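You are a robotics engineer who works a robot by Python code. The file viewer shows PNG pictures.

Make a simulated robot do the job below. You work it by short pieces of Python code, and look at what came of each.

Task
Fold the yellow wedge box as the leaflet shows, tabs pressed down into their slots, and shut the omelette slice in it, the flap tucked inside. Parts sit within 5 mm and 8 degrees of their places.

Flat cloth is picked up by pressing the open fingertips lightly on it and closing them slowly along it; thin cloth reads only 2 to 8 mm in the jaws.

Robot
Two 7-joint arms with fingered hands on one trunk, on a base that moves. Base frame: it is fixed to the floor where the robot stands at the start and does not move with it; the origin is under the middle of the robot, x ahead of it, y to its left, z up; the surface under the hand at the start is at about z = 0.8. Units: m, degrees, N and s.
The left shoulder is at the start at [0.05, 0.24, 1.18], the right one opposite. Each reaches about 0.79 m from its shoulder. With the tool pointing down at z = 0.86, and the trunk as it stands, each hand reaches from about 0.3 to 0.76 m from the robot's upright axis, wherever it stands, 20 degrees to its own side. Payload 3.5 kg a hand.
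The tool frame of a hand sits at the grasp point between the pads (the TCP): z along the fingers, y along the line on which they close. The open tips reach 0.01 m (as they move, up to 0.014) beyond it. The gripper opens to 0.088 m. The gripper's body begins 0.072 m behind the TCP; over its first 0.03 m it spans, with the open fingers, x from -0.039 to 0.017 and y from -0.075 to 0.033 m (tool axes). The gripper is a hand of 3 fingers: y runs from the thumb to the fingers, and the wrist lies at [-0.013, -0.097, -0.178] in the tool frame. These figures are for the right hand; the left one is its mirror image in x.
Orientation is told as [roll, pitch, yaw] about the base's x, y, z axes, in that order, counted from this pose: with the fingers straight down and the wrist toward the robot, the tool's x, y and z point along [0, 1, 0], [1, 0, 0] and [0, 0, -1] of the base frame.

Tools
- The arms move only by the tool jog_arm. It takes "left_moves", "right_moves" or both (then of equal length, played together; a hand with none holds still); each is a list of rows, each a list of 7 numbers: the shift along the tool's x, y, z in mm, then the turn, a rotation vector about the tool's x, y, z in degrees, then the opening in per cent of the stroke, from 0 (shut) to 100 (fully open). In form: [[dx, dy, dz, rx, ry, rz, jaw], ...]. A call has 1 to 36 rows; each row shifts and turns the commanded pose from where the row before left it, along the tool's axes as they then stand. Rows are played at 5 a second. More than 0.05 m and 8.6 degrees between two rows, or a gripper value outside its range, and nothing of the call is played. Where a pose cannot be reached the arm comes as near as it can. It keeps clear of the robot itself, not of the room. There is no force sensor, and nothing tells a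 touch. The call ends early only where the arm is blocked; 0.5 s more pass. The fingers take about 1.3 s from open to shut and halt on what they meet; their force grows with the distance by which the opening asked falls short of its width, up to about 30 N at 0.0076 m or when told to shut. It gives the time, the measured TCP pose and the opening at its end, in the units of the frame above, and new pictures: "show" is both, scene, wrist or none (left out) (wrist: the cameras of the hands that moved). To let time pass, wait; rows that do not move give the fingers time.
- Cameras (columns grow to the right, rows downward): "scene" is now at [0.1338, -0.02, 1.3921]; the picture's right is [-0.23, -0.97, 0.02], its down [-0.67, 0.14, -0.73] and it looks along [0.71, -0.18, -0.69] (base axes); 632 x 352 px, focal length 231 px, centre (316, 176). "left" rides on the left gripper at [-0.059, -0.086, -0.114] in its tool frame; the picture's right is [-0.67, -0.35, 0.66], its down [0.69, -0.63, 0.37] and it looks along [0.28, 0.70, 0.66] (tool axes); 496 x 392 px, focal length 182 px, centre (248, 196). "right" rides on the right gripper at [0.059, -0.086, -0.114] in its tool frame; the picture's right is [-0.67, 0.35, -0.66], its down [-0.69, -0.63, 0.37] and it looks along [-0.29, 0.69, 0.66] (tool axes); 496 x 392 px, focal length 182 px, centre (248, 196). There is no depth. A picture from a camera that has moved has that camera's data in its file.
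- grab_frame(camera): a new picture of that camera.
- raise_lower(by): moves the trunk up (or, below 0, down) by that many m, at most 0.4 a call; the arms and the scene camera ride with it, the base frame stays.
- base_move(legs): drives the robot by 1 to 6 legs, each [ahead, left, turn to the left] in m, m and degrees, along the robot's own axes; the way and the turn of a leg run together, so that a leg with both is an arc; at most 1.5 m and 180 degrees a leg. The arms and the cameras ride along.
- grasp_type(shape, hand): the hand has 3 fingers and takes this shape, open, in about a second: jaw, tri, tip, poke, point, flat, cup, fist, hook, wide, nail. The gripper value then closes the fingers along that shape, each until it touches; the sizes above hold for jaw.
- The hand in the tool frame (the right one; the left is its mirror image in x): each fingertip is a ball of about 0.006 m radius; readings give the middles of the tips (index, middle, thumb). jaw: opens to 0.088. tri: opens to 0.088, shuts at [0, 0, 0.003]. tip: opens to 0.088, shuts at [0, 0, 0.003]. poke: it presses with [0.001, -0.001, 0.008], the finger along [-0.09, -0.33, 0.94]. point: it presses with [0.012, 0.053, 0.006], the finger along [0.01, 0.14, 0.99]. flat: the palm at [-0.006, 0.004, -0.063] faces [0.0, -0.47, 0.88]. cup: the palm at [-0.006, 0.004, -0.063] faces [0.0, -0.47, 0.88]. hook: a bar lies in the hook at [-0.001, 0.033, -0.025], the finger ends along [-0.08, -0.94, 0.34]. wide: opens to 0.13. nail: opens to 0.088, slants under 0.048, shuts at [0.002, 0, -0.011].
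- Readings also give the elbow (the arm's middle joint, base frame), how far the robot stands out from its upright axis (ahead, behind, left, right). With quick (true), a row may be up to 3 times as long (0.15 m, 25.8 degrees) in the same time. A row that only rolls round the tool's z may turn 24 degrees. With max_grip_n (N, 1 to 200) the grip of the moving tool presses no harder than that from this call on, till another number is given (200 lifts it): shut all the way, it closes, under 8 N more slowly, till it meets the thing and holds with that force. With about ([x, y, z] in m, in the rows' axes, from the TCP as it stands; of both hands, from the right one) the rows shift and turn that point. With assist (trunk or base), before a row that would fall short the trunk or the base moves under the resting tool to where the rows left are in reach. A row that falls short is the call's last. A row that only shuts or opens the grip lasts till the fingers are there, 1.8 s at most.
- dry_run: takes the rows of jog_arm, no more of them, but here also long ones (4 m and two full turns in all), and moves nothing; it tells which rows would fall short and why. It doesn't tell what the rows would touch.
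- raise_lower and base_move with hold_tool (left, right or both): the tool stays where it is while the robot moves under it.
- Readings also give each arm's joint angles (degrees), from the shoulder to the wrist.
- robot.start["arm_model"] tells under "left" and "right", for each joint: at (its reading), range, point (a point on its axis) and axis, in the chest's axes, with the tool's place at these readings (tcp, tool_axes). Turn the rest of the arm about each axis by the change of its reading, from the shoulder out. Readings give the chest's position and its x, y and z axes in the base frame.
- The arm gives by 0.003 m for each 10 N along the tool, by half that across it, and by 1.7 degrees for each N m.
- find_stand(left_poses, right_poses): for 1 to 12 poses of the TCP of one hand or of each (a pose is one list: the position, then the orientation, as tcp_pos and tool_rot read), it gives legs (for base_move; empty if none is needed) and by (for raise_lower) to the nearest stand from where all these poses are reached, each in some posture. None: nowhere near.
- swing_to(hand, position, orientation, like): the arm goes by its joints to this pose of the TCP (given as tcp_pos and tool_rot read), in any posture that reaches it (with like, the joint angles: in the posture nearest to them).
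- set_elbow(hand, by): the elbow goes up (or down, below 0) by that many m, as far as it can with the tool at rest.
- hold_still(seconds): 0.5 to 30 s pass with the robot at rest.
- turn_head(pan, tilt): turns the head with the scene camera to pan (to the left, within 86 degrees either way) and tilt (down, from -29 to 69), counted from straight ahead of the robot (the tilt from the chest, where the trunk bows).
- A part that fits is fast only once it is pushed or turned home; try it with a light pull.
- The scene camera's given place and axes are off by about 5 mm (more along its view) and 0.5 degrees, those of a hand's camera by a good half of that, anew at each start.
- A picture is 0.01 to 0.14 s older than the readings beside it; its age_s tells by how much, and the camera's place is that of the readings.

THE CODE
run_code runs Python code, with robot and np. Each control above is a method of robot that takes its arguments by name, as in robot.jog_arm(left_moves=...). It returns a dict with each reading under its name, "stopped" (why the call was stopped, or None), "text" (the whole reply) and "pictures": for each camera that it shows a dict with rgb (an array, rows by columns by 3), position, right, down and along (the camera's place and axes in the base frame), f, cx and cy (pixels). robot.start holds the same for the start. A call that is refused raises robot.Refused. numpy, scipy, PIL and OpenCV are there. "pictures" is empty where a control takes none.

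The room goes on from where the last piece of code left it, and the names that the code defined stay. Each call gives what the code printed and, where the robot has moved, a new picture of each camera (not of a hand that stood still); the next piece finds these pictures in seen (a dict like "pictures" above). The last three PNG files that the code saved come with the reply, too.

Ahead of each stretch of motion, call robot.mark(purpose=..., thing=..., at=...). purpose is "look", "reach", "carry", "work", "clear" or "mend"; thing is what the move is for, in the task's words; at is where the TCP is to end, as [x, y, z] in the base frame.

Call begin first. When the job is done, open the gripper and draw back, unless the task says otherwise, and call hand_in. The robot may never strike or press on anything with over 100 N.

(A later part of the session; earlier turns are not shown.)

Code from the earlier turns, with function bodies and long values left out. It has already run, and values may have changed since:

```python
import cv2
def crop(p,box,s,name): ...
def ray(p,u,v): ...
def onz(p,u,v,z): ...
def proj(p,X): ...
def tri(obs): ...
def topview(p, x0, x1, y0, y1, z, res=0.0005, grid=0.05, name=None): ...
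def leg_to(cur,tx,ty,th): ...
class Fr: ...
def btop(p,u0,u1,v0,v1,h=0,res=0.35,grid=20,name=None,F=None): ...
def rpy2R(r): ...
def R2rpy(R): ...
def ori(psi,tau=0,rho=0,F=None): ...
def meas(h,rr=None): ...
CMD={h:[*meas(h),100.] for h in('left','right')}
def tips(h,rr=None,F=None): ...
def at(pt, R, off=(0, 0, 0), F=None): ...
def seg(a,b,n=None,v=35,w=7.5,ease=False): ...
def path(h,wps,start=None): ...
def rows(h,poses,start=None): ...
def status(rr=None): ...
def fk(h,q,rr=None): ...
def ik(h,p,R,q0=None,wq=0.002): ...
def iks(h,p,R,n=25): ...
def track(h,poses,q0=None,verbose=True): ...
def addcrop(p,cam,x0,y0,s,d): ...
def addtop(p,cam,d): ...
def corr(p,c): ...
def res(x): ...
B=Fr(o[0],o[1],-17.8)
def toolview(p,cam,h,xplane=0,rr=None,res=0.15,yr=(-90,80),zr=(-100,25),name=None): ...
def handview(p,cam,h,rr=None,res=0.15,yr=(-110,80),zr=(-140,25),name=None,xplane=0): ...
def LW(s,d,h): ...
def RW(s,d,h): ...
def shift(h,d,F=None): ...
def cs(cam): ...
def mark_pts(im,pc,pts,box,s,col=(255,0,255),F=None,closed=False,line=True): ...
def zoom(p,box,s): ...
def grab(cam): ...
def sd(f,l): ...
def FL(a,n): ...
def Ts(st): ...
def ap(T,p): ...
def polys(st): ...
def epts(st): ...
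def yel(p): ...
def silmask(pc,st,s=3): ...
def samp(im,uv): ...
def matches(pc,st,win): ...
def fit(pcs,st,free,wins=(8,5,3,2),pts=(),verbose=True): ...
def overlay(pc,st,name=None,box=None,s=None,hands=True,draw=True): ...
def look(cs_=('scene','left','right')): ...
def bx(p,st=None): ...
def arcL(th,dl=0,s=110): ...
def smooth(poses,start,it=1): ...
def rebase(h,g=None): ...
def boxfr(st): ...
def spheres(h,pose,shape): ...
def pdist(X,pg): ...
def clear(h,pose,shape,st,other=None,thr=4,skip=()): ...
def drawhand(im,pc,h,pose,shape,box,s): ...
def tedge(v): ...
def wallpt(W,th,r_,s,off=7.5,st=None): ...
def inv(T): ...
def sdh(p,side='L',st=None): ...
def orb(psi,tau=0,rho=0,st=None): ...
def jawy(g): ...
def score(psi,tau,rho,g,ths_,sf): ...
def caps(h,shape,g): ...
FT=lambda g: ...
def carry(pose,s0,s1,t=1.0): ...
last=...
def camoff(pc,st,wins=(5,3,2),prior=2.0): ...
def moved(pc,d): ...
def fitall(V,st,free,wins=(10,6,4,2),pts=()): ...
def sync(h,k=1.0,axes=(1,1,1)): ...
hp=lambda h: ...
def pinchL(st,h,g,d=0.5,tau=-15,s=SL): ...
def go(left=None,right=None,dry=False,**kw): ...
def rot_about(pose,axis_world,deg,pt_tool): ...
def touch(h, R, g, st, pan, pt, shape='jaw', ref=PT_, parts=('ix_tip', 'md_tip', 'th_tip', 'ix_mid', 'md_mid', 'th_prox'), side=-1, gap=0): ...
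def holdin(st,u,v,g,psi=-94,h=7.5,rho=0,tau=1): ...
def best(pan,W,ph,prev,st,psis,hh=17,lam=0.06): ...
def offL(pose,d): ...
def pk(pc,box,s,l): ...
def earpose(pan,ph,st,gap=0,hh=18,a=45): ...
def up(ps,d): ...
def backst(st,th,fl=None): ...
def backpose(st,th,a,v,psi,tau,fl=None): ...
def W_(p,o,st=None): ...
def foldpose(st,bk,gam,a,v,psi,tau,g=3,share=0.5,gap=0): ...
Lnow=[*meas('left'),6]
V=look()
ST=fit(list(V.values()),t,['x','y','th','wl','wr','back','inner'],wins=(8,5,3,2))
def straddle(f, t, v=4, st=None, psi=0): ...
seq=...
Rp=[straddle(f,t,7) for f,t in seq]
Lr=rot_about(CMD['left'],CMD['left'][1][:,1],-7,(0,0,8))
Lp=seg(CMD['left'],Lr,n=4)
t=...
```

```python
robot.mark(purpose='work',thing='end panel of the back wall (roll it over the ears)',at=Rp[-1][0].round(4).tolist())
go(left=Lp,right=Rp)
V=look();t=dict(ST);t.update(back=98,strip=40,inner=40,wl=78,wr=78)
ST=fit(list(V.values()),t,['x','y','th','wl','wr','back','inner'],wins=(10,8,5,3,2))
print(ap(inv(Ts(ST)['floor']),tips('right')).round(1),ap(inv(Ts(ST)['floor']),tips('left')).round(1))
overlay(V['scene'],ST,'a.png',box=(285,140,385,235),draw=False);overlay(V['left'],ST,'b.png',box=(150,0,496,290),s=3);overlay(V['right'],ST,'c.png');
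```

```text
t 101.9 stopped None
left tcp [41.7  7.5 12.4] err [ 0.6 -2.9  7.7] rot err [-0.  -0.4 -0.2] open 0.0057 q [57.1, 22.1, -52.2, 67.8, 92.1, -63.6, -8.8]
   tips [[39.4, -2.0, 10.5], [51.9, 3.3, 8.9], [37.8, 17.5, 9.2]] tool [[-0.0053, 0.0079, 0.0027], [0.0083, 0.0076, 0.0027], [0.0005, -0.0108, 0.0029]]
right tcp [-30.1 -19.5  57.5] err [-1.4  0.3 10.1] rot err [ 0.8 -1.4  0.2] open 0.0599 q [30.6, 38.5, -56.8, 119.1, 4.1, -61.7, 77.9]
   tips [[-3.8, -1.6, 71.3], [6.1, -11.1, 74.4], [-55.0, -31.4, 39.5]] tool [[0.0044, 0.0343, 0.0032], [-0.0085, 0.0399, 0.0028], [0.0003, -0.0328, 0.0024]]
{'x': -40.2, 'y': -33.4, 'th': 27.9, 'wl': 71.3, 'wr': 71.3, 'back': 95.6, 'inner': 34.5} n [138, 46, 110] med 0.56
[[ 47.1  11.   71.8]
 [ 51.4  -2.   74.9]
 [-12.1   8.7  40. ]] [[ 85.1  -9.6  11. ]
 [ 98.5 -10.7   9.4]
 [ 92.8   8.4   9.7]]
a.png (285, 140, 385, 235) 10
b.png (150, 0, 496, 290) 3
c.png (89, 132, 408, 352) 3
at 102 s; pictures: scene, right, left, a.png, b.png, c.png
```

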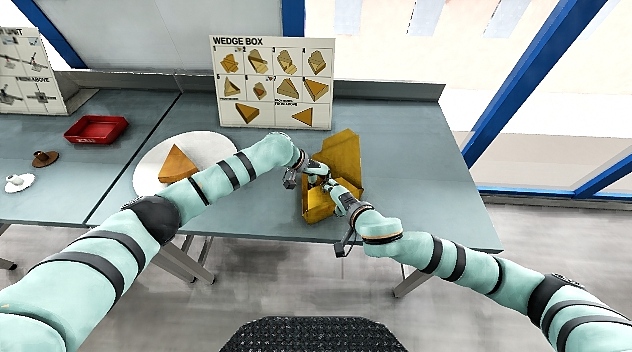

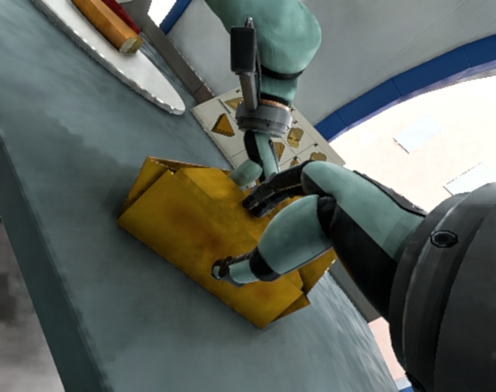

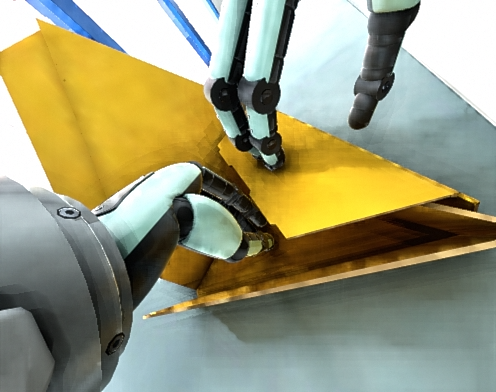

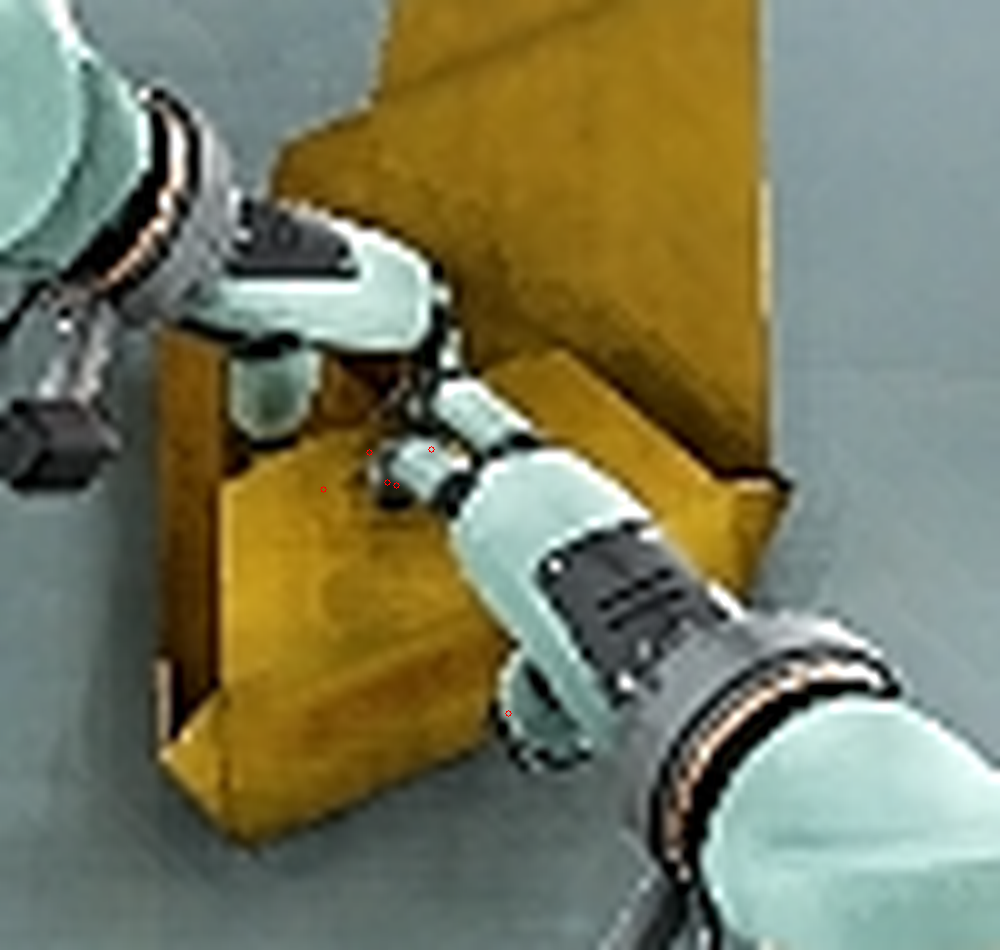

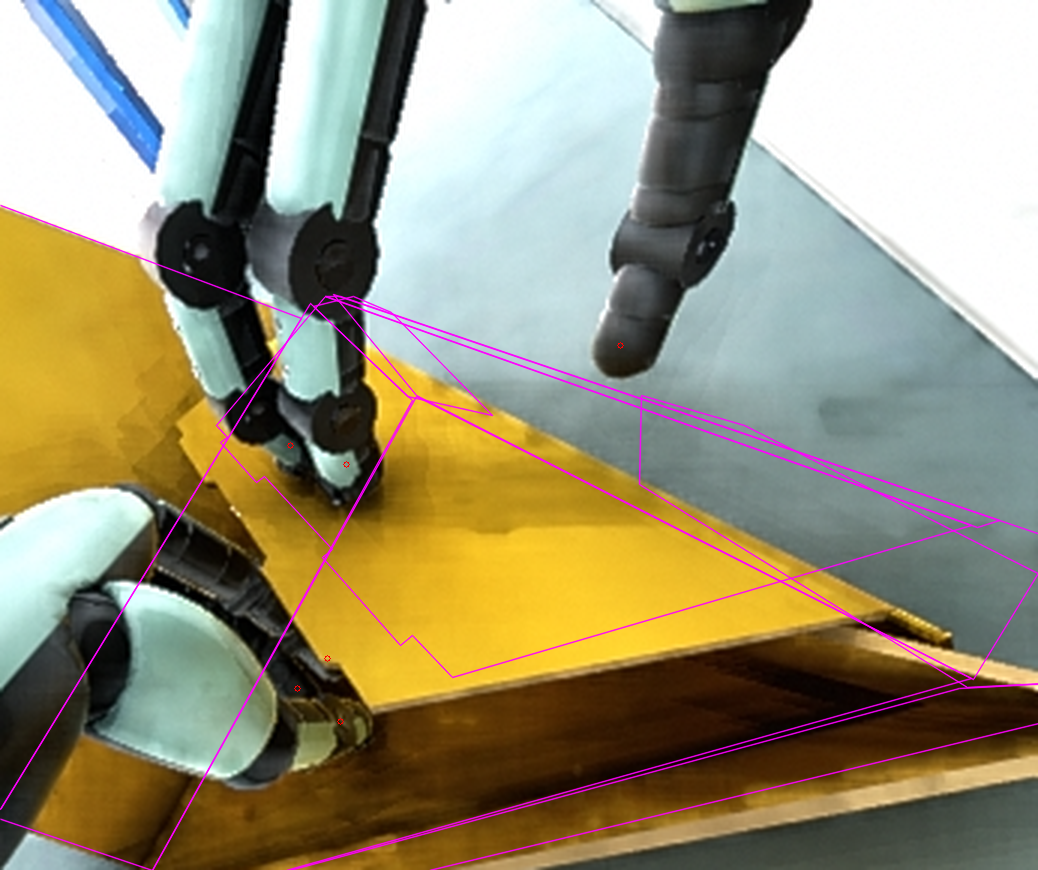

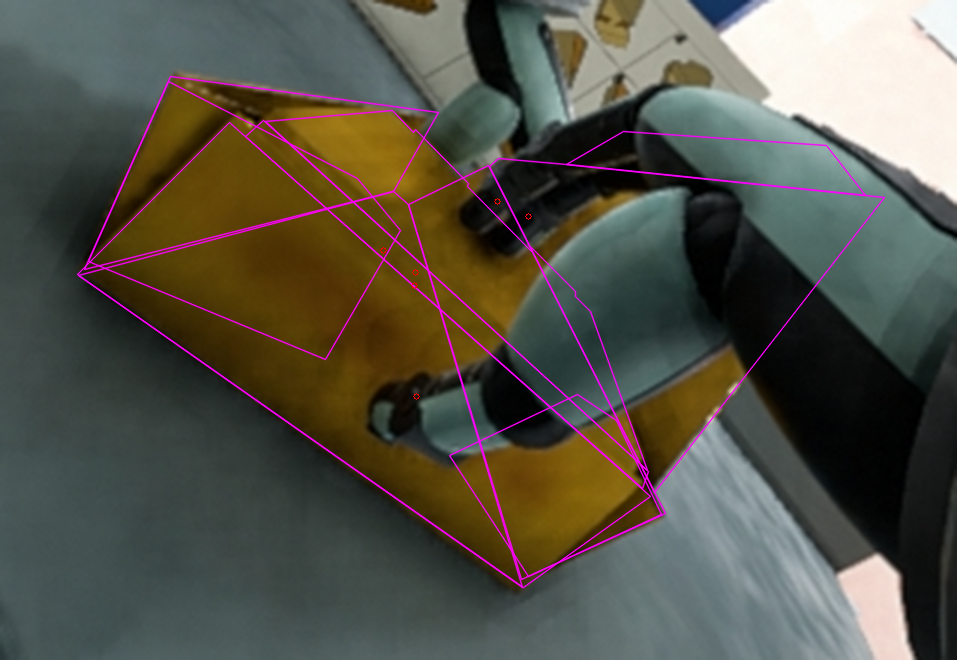

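```python
VJ=V;rJ=last
robot.mark(purpose='mend',thing='end panel of the back wall',at=shift('right',(0,0,9)).round(4).tolist())
go(right=[[shift('right',(0,0,9)),CMD['right'][1],CMD['right'][2]]])
V=look()
overlay(V['left'],ST,'a.png',box=(180,60,496,330),s=4,draw=False,hands=False)
overlay(V['right'],ST,'c.png',box=(100,130,350,345),s=5,draw=False,hands=False)
overlay(V['scene'],ST,'b.png',box=(290,150,380,230),s=12,draw=False,hands=False);
```

```text
t 103.1 stopped None
left tcp [41.9  7.8 12.2] err [ 0.8 -2.5  7.5] rot err [-0.1 -0.4 -0.2] open 0.0052 q [56.9, 22.3, -52.2, 68.6, 91.9, -63.7, -8.3]
   tips [[39.6, -1.6, 10.3], [52.5, 3.1, 8.5], [39.5, 15.3, 9.0]] tool [[-0.0053, 0.0079, 0.0027], [0.0085, 0.0083, 0.0029], [0.0009, -0.0079, 0.003]]
right tcp [-30.5 -19.1  59.1] err [-1.7  0.7  2.7] rot err [ 0.  -0.5  0. ] open 0.0499 q [31.4, 38.4, -56.6, 119.7, 6.7, -63.6, 77.3]
   tips [[-8.4, -2.0, 69.6], [-3.4, -17.6, 69.2], [-55.6, -31.1, 41.7]] tool [[0.0056, 0.0291, 0.0034], [-0.0106, 0.0268, 0.0028], [0.0003, -0.0328, 0.0024]]
a.png (180, 60, 496, 330) 4
c.png (100, 130, 350, 345) 5
b.png (290, 150, 380, 230) 12
at 103 s; pictures: scene, right, a.png, c.png, b.png
```

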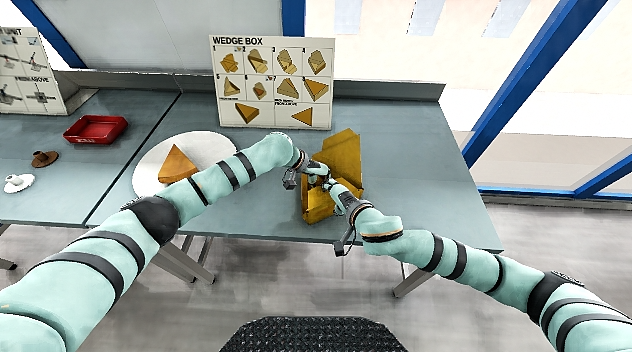

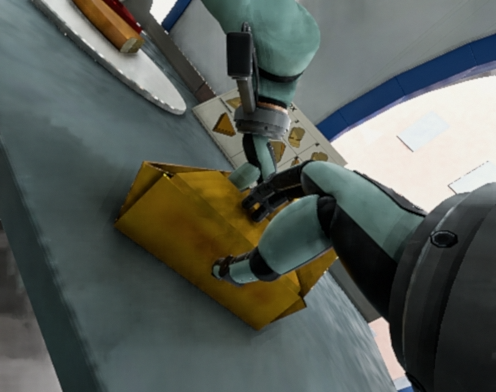

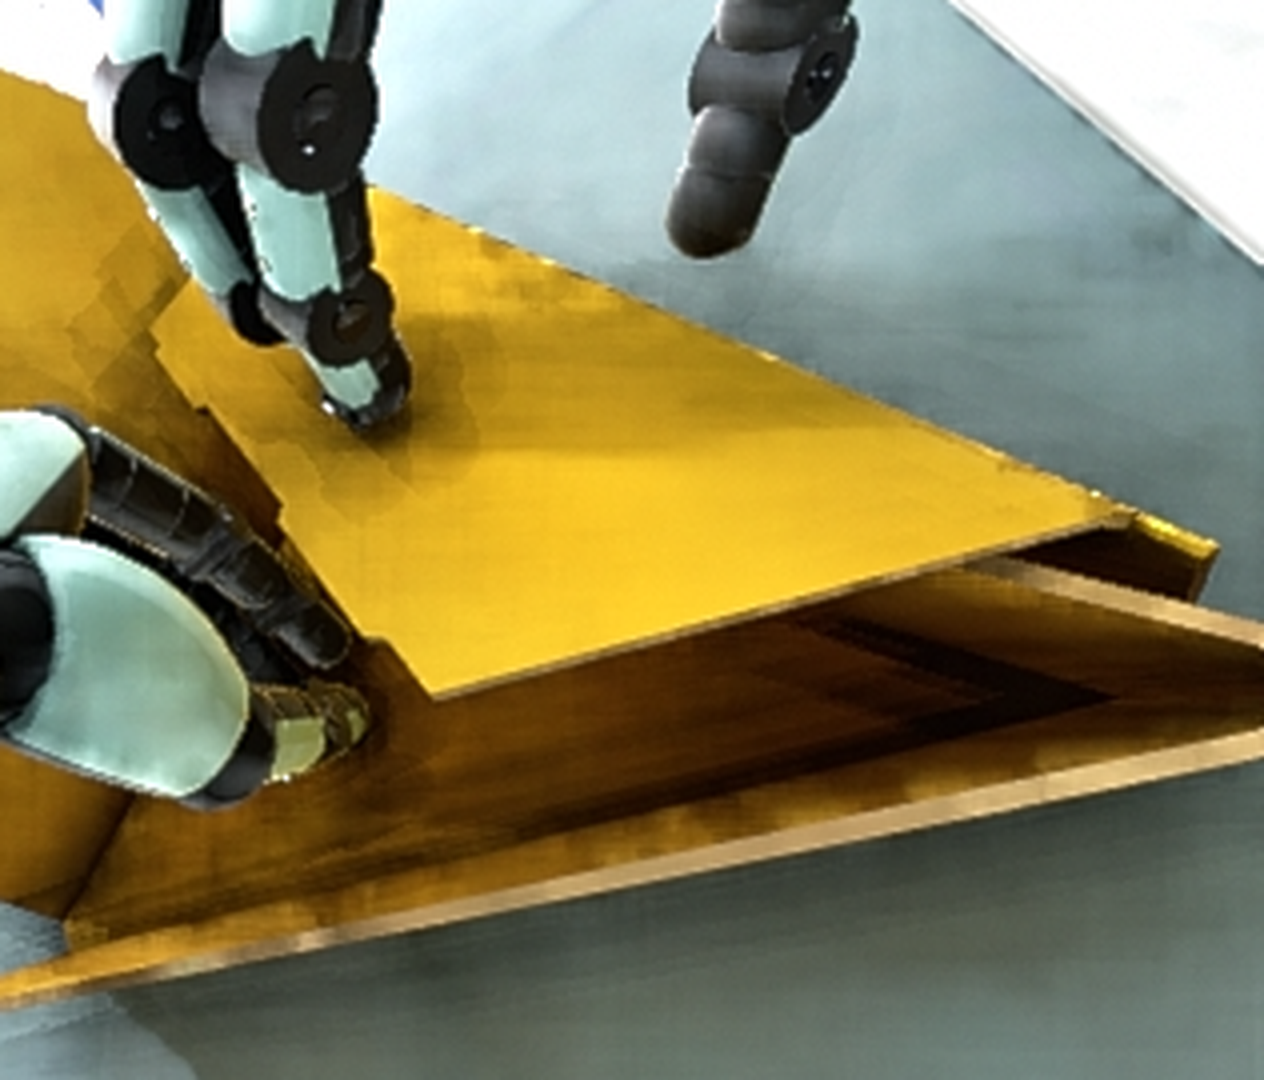

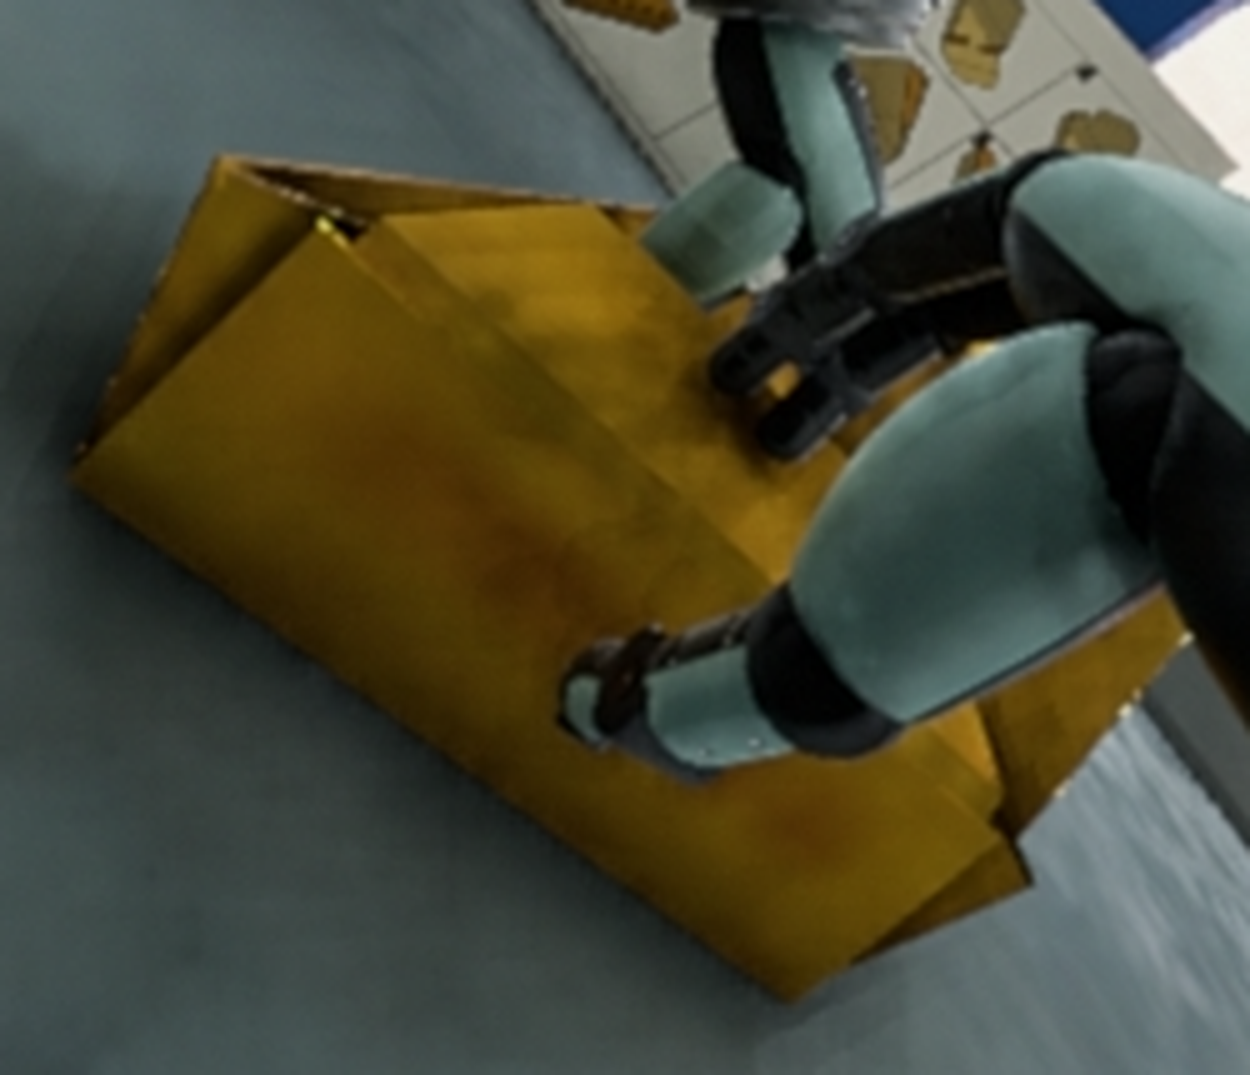

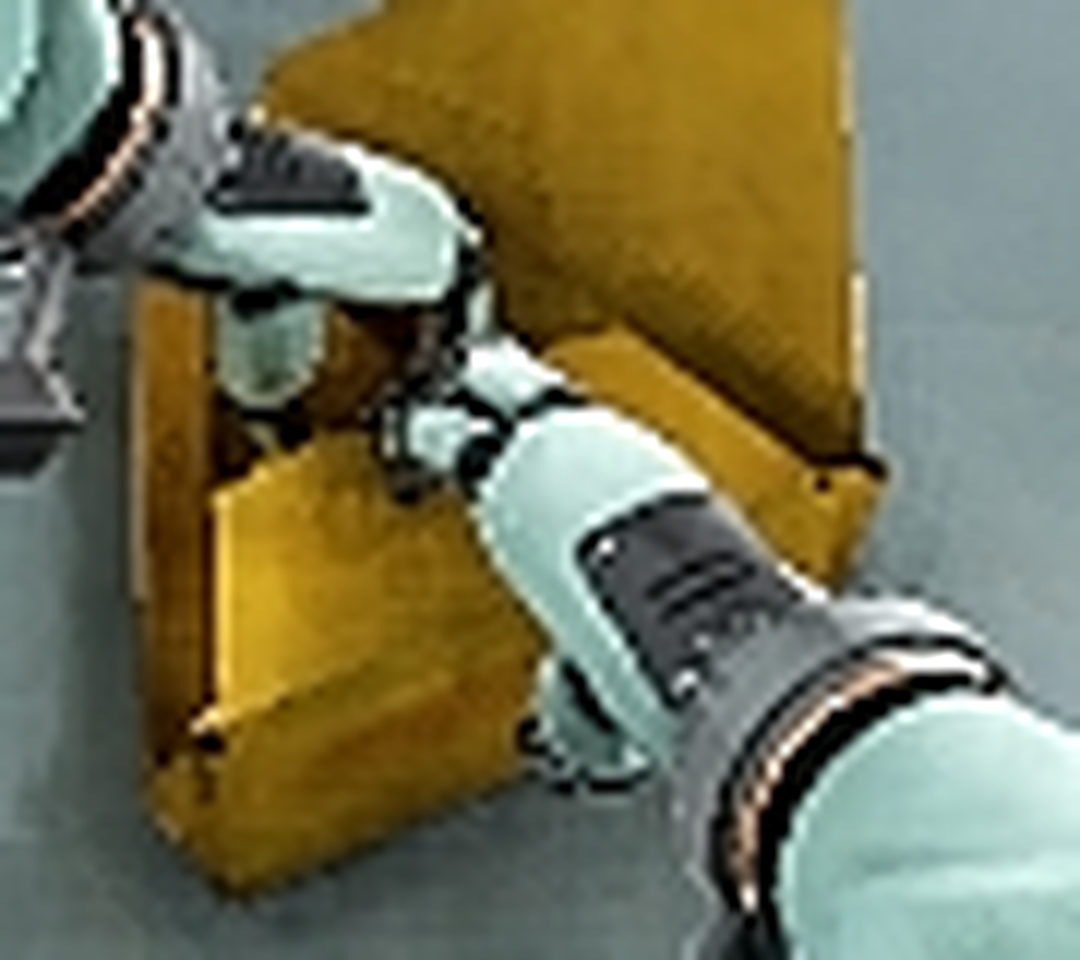

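```python
pts=pk(V['left'],(180,60),4,[('inner',(-109.3,52.6,-2),433,692),('inner',(-109.3,-52.6,-2),152,322),('inner',(-57.8,75.5,-2),1105,515),('back',(-52.3,80.5,-2),1220,545)])
pts+=pk(V['right'],(100,130),5,[('back',(0,80.5,-2),75,475),('back',(0,-80.5,-2),790,1000),('back',(-52.3,80.5,-2),320,224),('wl',LW(0,51.7,-1),218,157),('wr',RW(0,51.7,-1),1033,882),('inner',(-57.8,75.5,-2),383,220),('inner',(-109.3,52.6,-2),597,207),('back',(-52.3,-80.5,-2),1003,828)])
t=dict(ST);t.update(back=99,strip=30,inner=35,wl=70,wr=72,el=118,er=118)
ST=fit(list(V.values()),t,['x','y','th','wl','wr','back','strip','inner'],wins=(3,2),pts=pts)
for k in('el','er','inner','strip','back'):
    print(k,ap(inv(Ts(ST)['floor']),polys(ST)[k]).round(0).tolist())
print(ap(inv(Ts(ST)['floor']),tips('right')).round(1))
overlay(V['left'],ST,'a.png',box=(180,60,496,330),s=4)
overlay(V['right'],ST,'c.png',box=(100,130,350,345),s=5);
```

```text
{'x': -40.0, 'y': -31.3, 'th': 26.9, 'wl': 71.9, 'wr': 72.3, 'back': 100.4, 'strip': 38.4, 'inner': 29.8} n [136, 94, 90] med 0.44
el [[3.0, 81.0, 2.0], [9.0, 24.0, 19.0], [14.0, 35.0, 58.0], [13.0, 52.0, 60.0], [9.0, 95.0, 48.0]]
er [[3.0, -81.0, 2.0], [9.0, -24.0, 18.0], [14.0, -35.0, 58.0], [13.0, -51.0, 60.0], [8.0, -94.0, 48.0]]
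inner [[14.0, 75.0, 55.0], [64.0, 53.0, 65.0], [64.0, 43.0, 65.0], [66.0, 43.0, 66.0], [66.0, 17.0, 66.0], [64.0, 17.0, 65.0], [64.0, -17.0, 65.0], [66.0, -17.0, 66.0], [66.0, -43.0, 66.0], [64.0, -43.0, 65.0], [64.0, -53.0, 65.0], [14.0, -76.0, 55.0]]
strip [[9.0, 76.0, 51.0], [14.0, 76.0, 55.0], [14.0, -76.0, 55.0], [9.0, -76.0, 51.0]]
back [[0.0, 80.0, 0.0], [9.0, 80.0, 51.0], [9.0, -80.0, 51.0], [0.0, -80.0, 0.0]]
[[ 41.4  11.9  70.1]
 [ 38.9  -4.3  69.7]
 [-13.9   7.2  42.2]]
a.png (180, 60, 496, 330) 4
c.png (100, 130, 350, 345) 5
at 103 s; pictures: a.png, c.png
```

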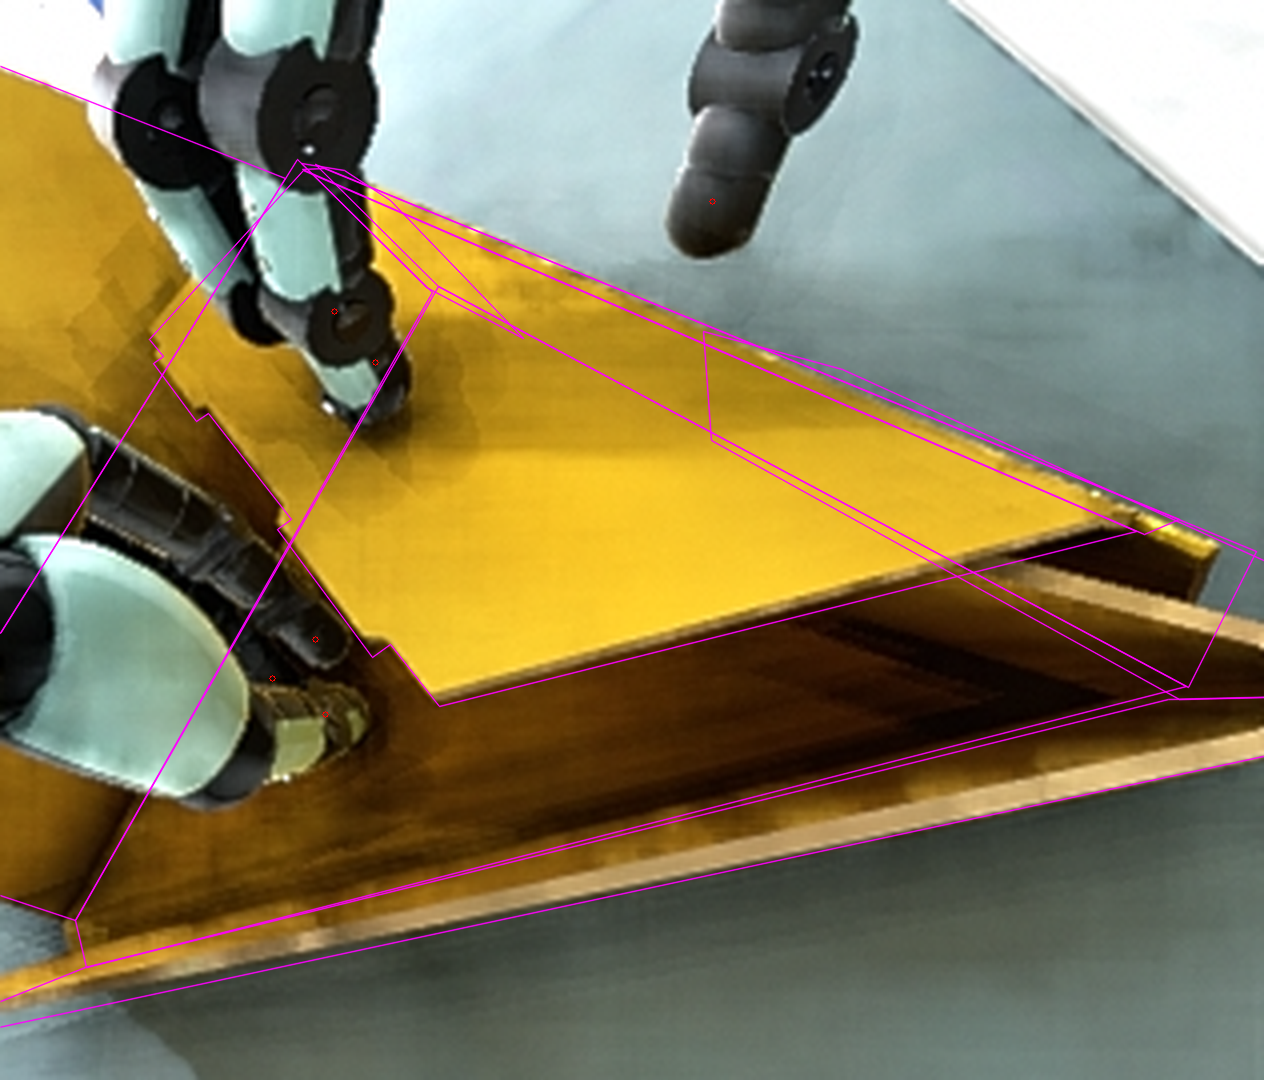

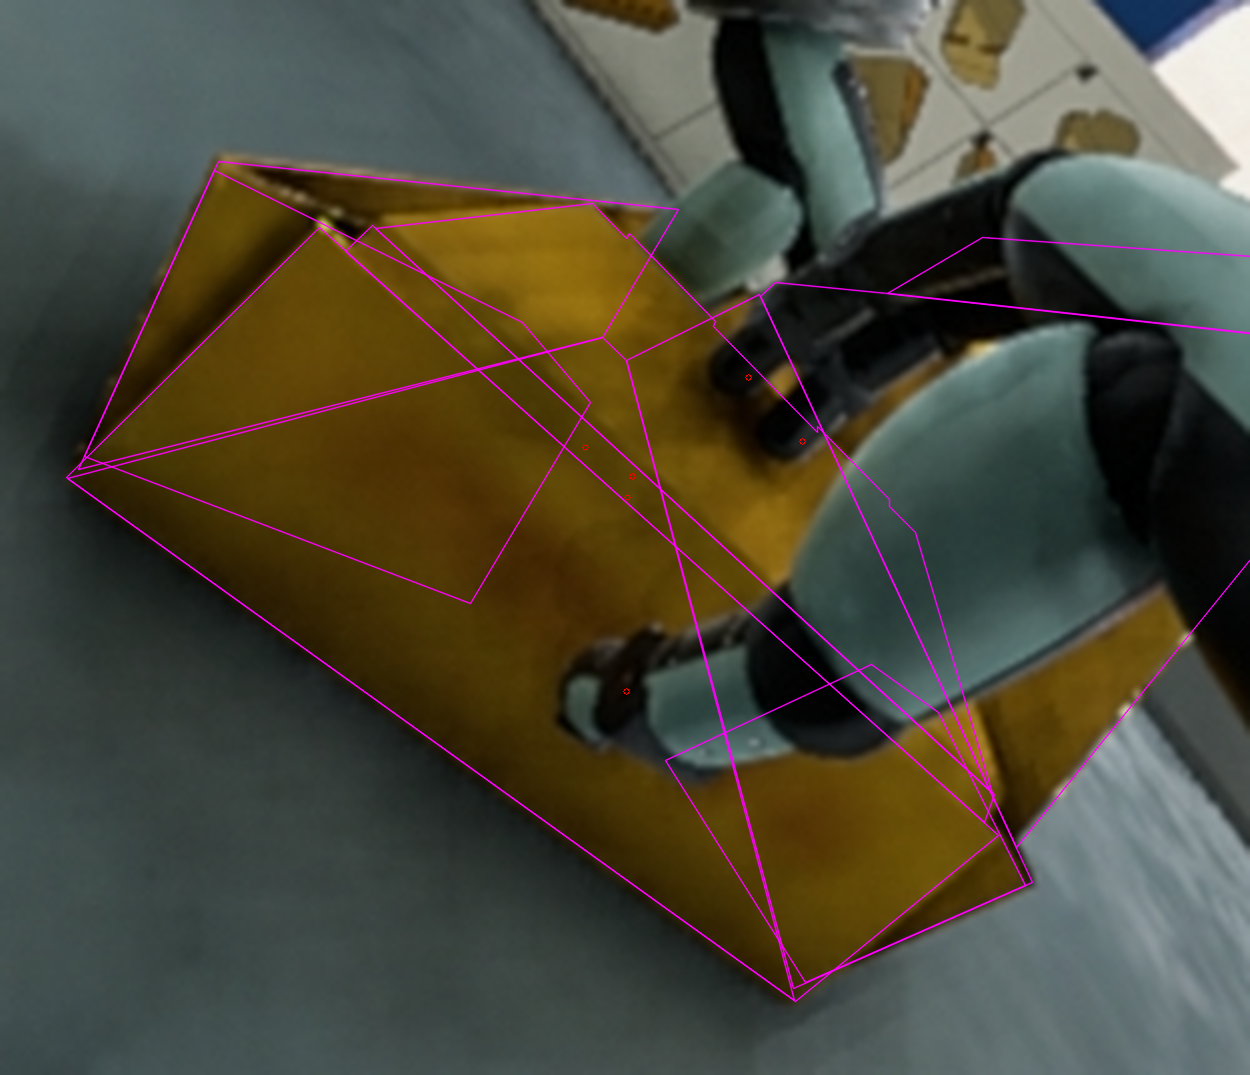

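```python
def apexL(st,g,rho=-26,u=160,h=39,v=0,psi=-90,tau=0,back=0):
    R=orb(psi,tau,rho,st);return [at(bx((u,v,h),st),R,(0,0,2.7+back)),R,g]
print(apexL(ST,30)[1][:,2]@B.R@Ts(ST)['floor'][:3,:3])
tU=dict(ST);tU.update(wl=90,wr=90,back=90,el=113,er=113)
for rho in(-15,-22,-30):
    for u in(155,163):
        ps=apexL(ST,80,rho,u);q,e=ik('left',ps[0],ps[1],wq=0.02)
        print(rho,u,'ik',q.round(),round(e,1));print('   open',clear('left',ps,'jaw',ST,thr=8));print('   shut',clear('left',apexL(ST,33+(163-u)*1.1,rho,u),'jaw',tU,thr=6))
```

```text
[-4.38371147e-01 -3.21307210e-17 -8.98794046e-01]
-15 155 ik [ 66.  17. -44.  43. 107. -74. -18.] 0.0
   open {'ix_mid:flap': -2.6, 'ix_mid:lid': -8.2, 'ix_mid:wr': 3.6, 'ix_prox:flap': -4.2, 'ix_prox:lid': -9.2, 'ix_tip:lid': -0.7, 'ix_tip:wr': 0.6, 'md_mid:lid': -0.1, 'md_mid:wr': 6.5, 'md_prox:flap': 7.5, 'md_prox:lid': -1.1, 'md_tip:lid': 5.6, 'md_tip:wr': 6.7, 'th_prox:wl': 5.9, 'th_tip:wl': 2.5}
   shut {'ix_mid:lid': 3.5, 'ix_mid:wr': 4.4, 'ix_prox:flap': -0.3, 'ix_prox:lid': 5.6, 'ix_tip:lid': 2.7, 'ix_tip:wr': -0.4, 'md_tip:wr': 4.8, 'palm:flap': -1.2, 'th_tip:wl': 1.8}
-15 163 ik [ 67.  16. -42.  38. 108. -75. -21.] 0.0
   open {'ix_mid:flap': -2.0, 'ix_mid:lid': -5.2, 'ix_mid:wr': 6.2, 'ix_prox:flap': -3.0, 'ix_prox:lid': -6.2, 'ix_tip:lid': 2.3, 'ix_tip:wr': 3.7, 'md_mid:lid': 4.0, 'md_prox:lid': 5.0, 'th_tip:wl': 5.6}
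   shut {'ix_mid:lid': 3.6, 'ix_mid:wr': 4.5, 'ix_tip:lid': 2.6, 'ix_tip:wr': -0.8, 'md_tip:wr': 4.5, 'th_tip:wl': 1.4}
-22 155 ik [ 70.  12. -38.  26. 113. -81. -24.] 0.1
   open {'ix_mid:flap': -2.9, 'ix_mid:lid': -6.1, 'ix_mid:wr': 4.2, 'ix_prox:flap': -4.3, 'ix_prox:lid': -7.1, 'ix_tip:lid': 0.1, 'ix_tip:wr': 1.1, 'md_mid:lid': 2.6, 'md_mid:wr': 6.8, 'md_prox:lid': 1.7, 'md_tip:lid': 6.7, 'md_tip:wr': 7.3, 'th_prox:wl': 6.1, 'th_tip:wl': 2.9}
   shut {'ix_mid:lid': 4.3, 'ix_mid:wr': 5.2, 'ix_tip:lid': 3.0, 'ix_tip:wr': -0.4, 'md_tip:wr': 4.7, 'th_tip:wl': 1.8}
-22 163 ik [ 75.   8. -35.  12. 114. -82. -32.] 0.9
   open {'ix_mid:flap': 2.5, 'ix_mid:lid': -1.9, 'ix_mid:wr': 6.8, 'ix_prox:flap': 1.5, 'ix_prox:lid': -2.9, 'ix_tip:lid': 3.1, 'ix_tip:wr': 4.2, 'md_mid:lid': 6.2, 'md_prox:lid': 7.7, 'th_tip:wl': 6.0}
   shut {'ix_mid:lid': 4.5, 'ix_mid:wr': 5.3, 'ix_tip:lid': 2.9, 'ix_tip:wr': -0.7, 'md_tip:wr': 4.3, 'th_tip:wl': 1.4}
-30 155 ik [ 75.   9. -45.  11. 130. -84. -29.] 10.4
   open {'ix_mid:flap': 1.5, 'ix_mid:lid': -3.4, 'ix_mid:wr': 4.8, 'ix_prox:flap': 0.5, 'ix_prox:lid': -4.4, 'ix_tip:lid': 1.2, 'ix_tip:wr': 1.3, 'md_mid:lid': 4.9, 'md_mid:wr': 7.3, 'md_prox:lid': 4.5, 'md_tip:lid': 7.9, 'md_tip:wr': 8.0, 'th_prox:wl': 6.3, 'th_tip:wl': 3.4}
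   shut {'ix_mid:lid': 5.3, 'ix_mid:wr': 6.0, 'ix_tip:lid': 3.5, 'ix_tip:wr': -0.2, 'md_tip:wr': 4.4, 'th_tip:wl': 1.8}
-30 163 ik [ 76.  10. -50.  11. 134. -83. -30.] 14.4
   open {'ix_mid:lid': 0.7, 'ix_mid:wr': 7.5, 'ix_prox:flap': 7.2, 'ix_prox:lid': 1.1, 'ix_tip:lid': 4.2, 'ix_tip:wr': 4.3, 'th_tip:wl': 6.5}
   shut {'ix_mid:lid': 5.4, 'ix_tip:lid': 3.4, 'ix_tip:wr': -0.6, 'md_tip:wr': 4.1, 'th_tip:wl': 1.4}
at 103 s; pictures: none, as the robot has not moved
```

```python
Rp=[straddle(f,t,7) for f,t in[((42,73),(-11,41)),((36,77),(-10,42)),((31,79),(-9.5,42))]]
Lp=[list(CMD['left'])]*3+path('left',[(*holdin(ST,93,2,6,-93,h=30,rho=-7),dict(n=2)),(*holdin(ST,104,14,6,-92,h=85,rho=-14),dict(n=3))])
t=dict(ST);t.update(back=89,strip=32,inner=30)
for ps in Lp[3:]: print(clear('left',ps,'jaw',t,('right',Rp[-1],'jaw'),thr=6))
robot.mark(purpose='mend',thing='side walls of the box (to squeeze them upright at the tip)',at=apexL(ST,30)[0].round(4).tolist())
go(left=Lp,right=Rp)
V=look(('right','scene'))
ST=fit(list(V.values()),t,['x','y','th','wl','wr','back','inner'],wins=(10,8,5,3,2))
overlay(V['right'],ST,'c.png');overlay(V['scene'],ST,'a.png');
```

```text
{}
{}
{}
{}
{}
t 105.3 stopped None
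left tcp [45.3 28.8 88.1] err [-1.6  0.4  1.4] rot err [ 0.2 -0.2 -0. ] open 0.0063 q [61.6, 29.1, -49.2, 74.9, 103.6, -73.1, 2.5]
   tips [[43.4, 19.2, 86.9], [56.4, 23.7, 81.8], [41.4, 36.8, 85.9]] tool [[-0.0053, 0.0079, 0.0027], [0.0092, 0.0092, 0.0044], [0.0003, -0.0089, 0.002]]
right tcp [-32.9 -20.4  62.9] err [2.3 0.7 0.4] rot err [-0.2  0.  -0.3] open 0.0431 q [21.7, 37.6, -54.9, 118.1, -23.8, -48.0, 84.7]
   tips [[-15.2, -6.2, 79.0], [-8.6, -19.2, 80.1], [-49.6, -29.1, 41.1]] tool [[0.0047, 0.0273, 0.003], [-0.0099, 0.028, 0.0023], [-0.0002, -0.0286, 0.0034]]
{'x': -24.5, 'y': 0.6, 'th': 22.2, 'wl': 86.0, 'wr': 58.9, 'back': 89.0, 'inner': 30.0} n [6, 58] med 0.3
c.png (80, 124, 360, 334) 4
a.png (268, 98, 384, 243) 6
at 105 s; pictures: scene, right, left, c.png, a.png
```

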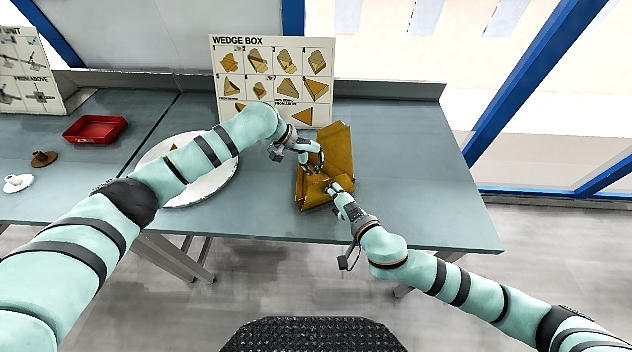

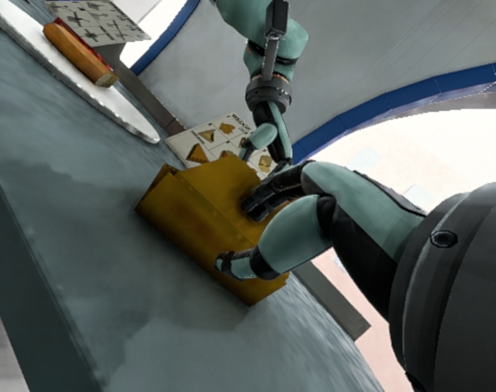

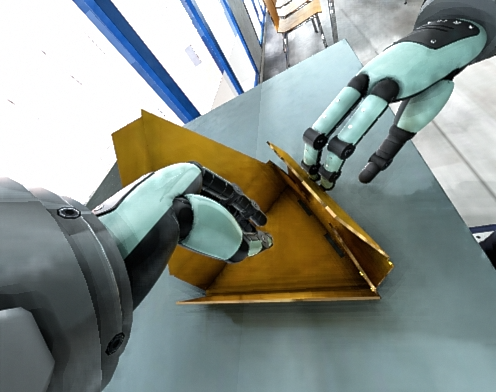

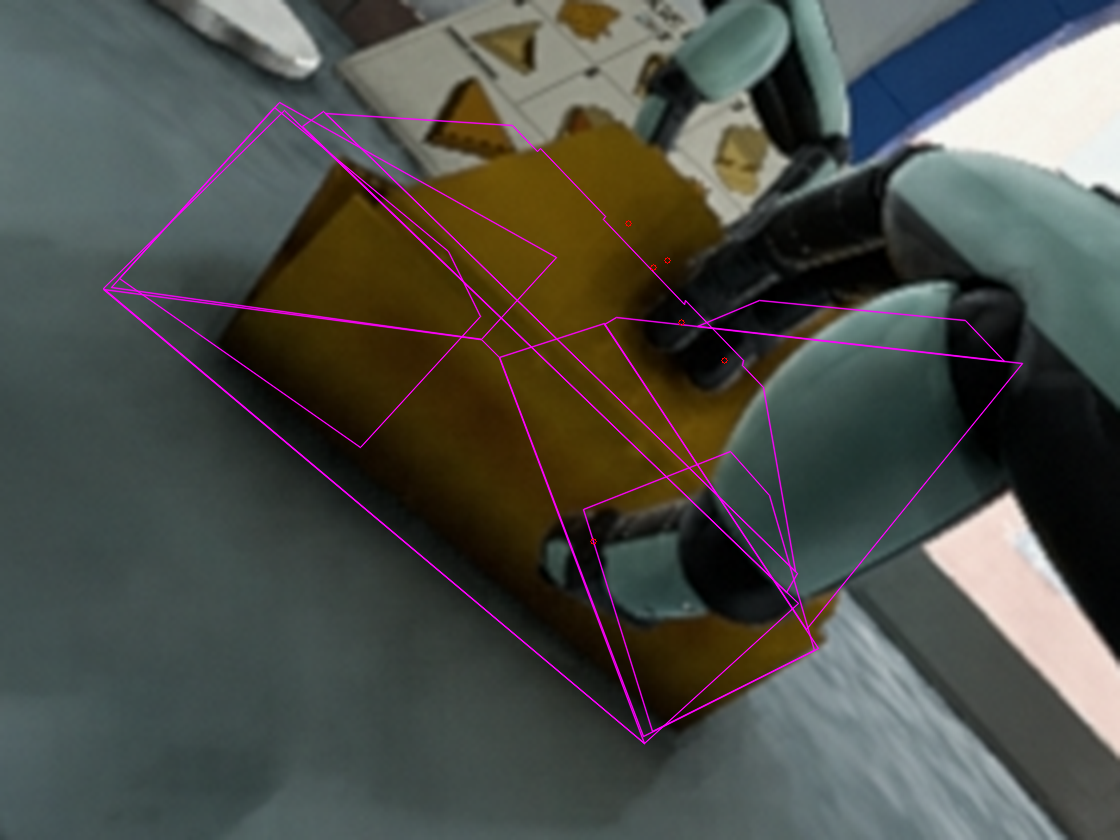

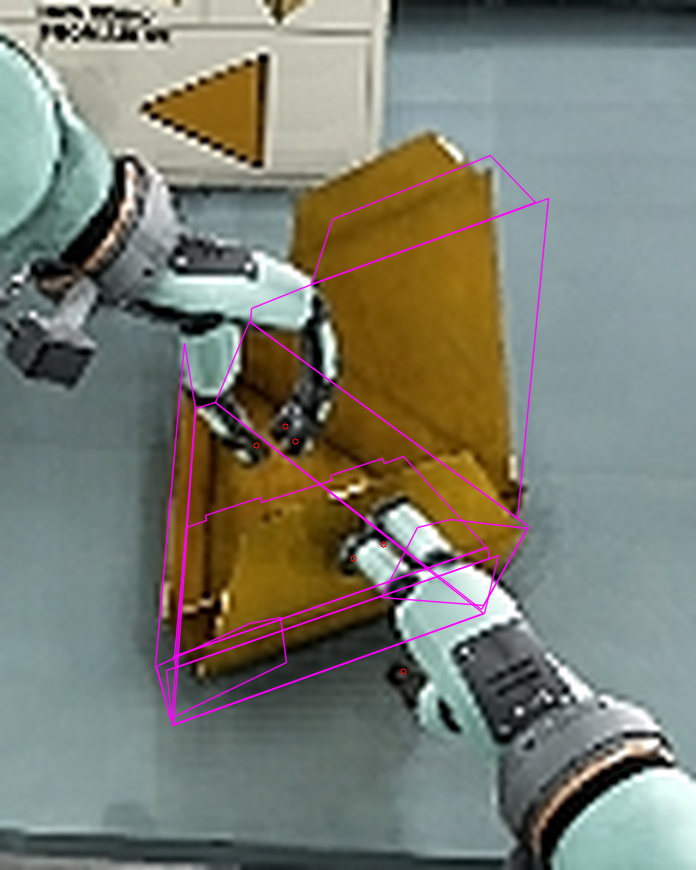

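```python
V=look()
def multifit(V,base,free,grid,wins=(8,5,3,2)):
    import itertools
    res_=[]
    for vals in itertools.product(*grid.values()):
        t=dict(base);t.update(zip(grid,vals))
        sc=0
        for pc in V.values():
            m=silmask(pc,t,1)>0;y=yel(pc)>28;sc+=(m&y).sum()/max(1,y[cv2.dilate(m.astype(np.uint8),np.ones((41,41)))>0].sum())-((m&~y).sum()/max(1,m.sum()))*0.7
        res_.append((sc,t))
    res_.sort(key=lambda a:-a[0]);print([round(a[0],2) for a in res_[:3]],{k:res_[0][1][k] for k in grid})
    return fit(list(V.values()),res_[0][1],free,wins=wins)
t=dict(ST);t.update(wl=75,wr=75,strip=22,inner=20,el=105,er=105)
ST=multifit(V,t,['x','y','th','wl','wr','back','strip','inner'],dict(x=[-15,-5,5],y=[-24,-14,-4],th=[23,28],back=[55,65,75]))
print(ap(inv(Ts(ST)['floor']),tips('right')).round(1),clear('right',[*meas('right'),CMD['right'][2]],'jaw',ST,thr=15))
overlay(V['right'],ST,'c.png');overlay(V['scene'],ST,'a.png');overlay(V['left'],ST,'b.png');
```

```text
[np.float64(1.97), np.float64(1.96), np.float64(1.95)] {'x': -5, 'y': -4, 'th': 23, 'back': 75}
{'x': 0.8, 'y': -10.5, 'th': 23.3, 'wl': 75.6, 'wr': 76.6, 'back': 72.4, 'strip': 30.5, 'inner': 7.9} n [140, 199, 29] med 0.22
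[[-13.   10.3  79.5]
 [-12.1  -4.3  80.6]
 [-53.7   2.9  41.6]] {'ix_mid:inner': 12.8, 'ix_tip:inner': 0.7, 'md_mid:inner': 11.7, 'md_tip:inner': -0.5}
c.png (110, 128, 359, 330) 4
a.png (270, 95, 381, 236) 6
b.png (90, 85, 423, 330) 3
at 105 s; pictures: c.png, a.png, b.png
```

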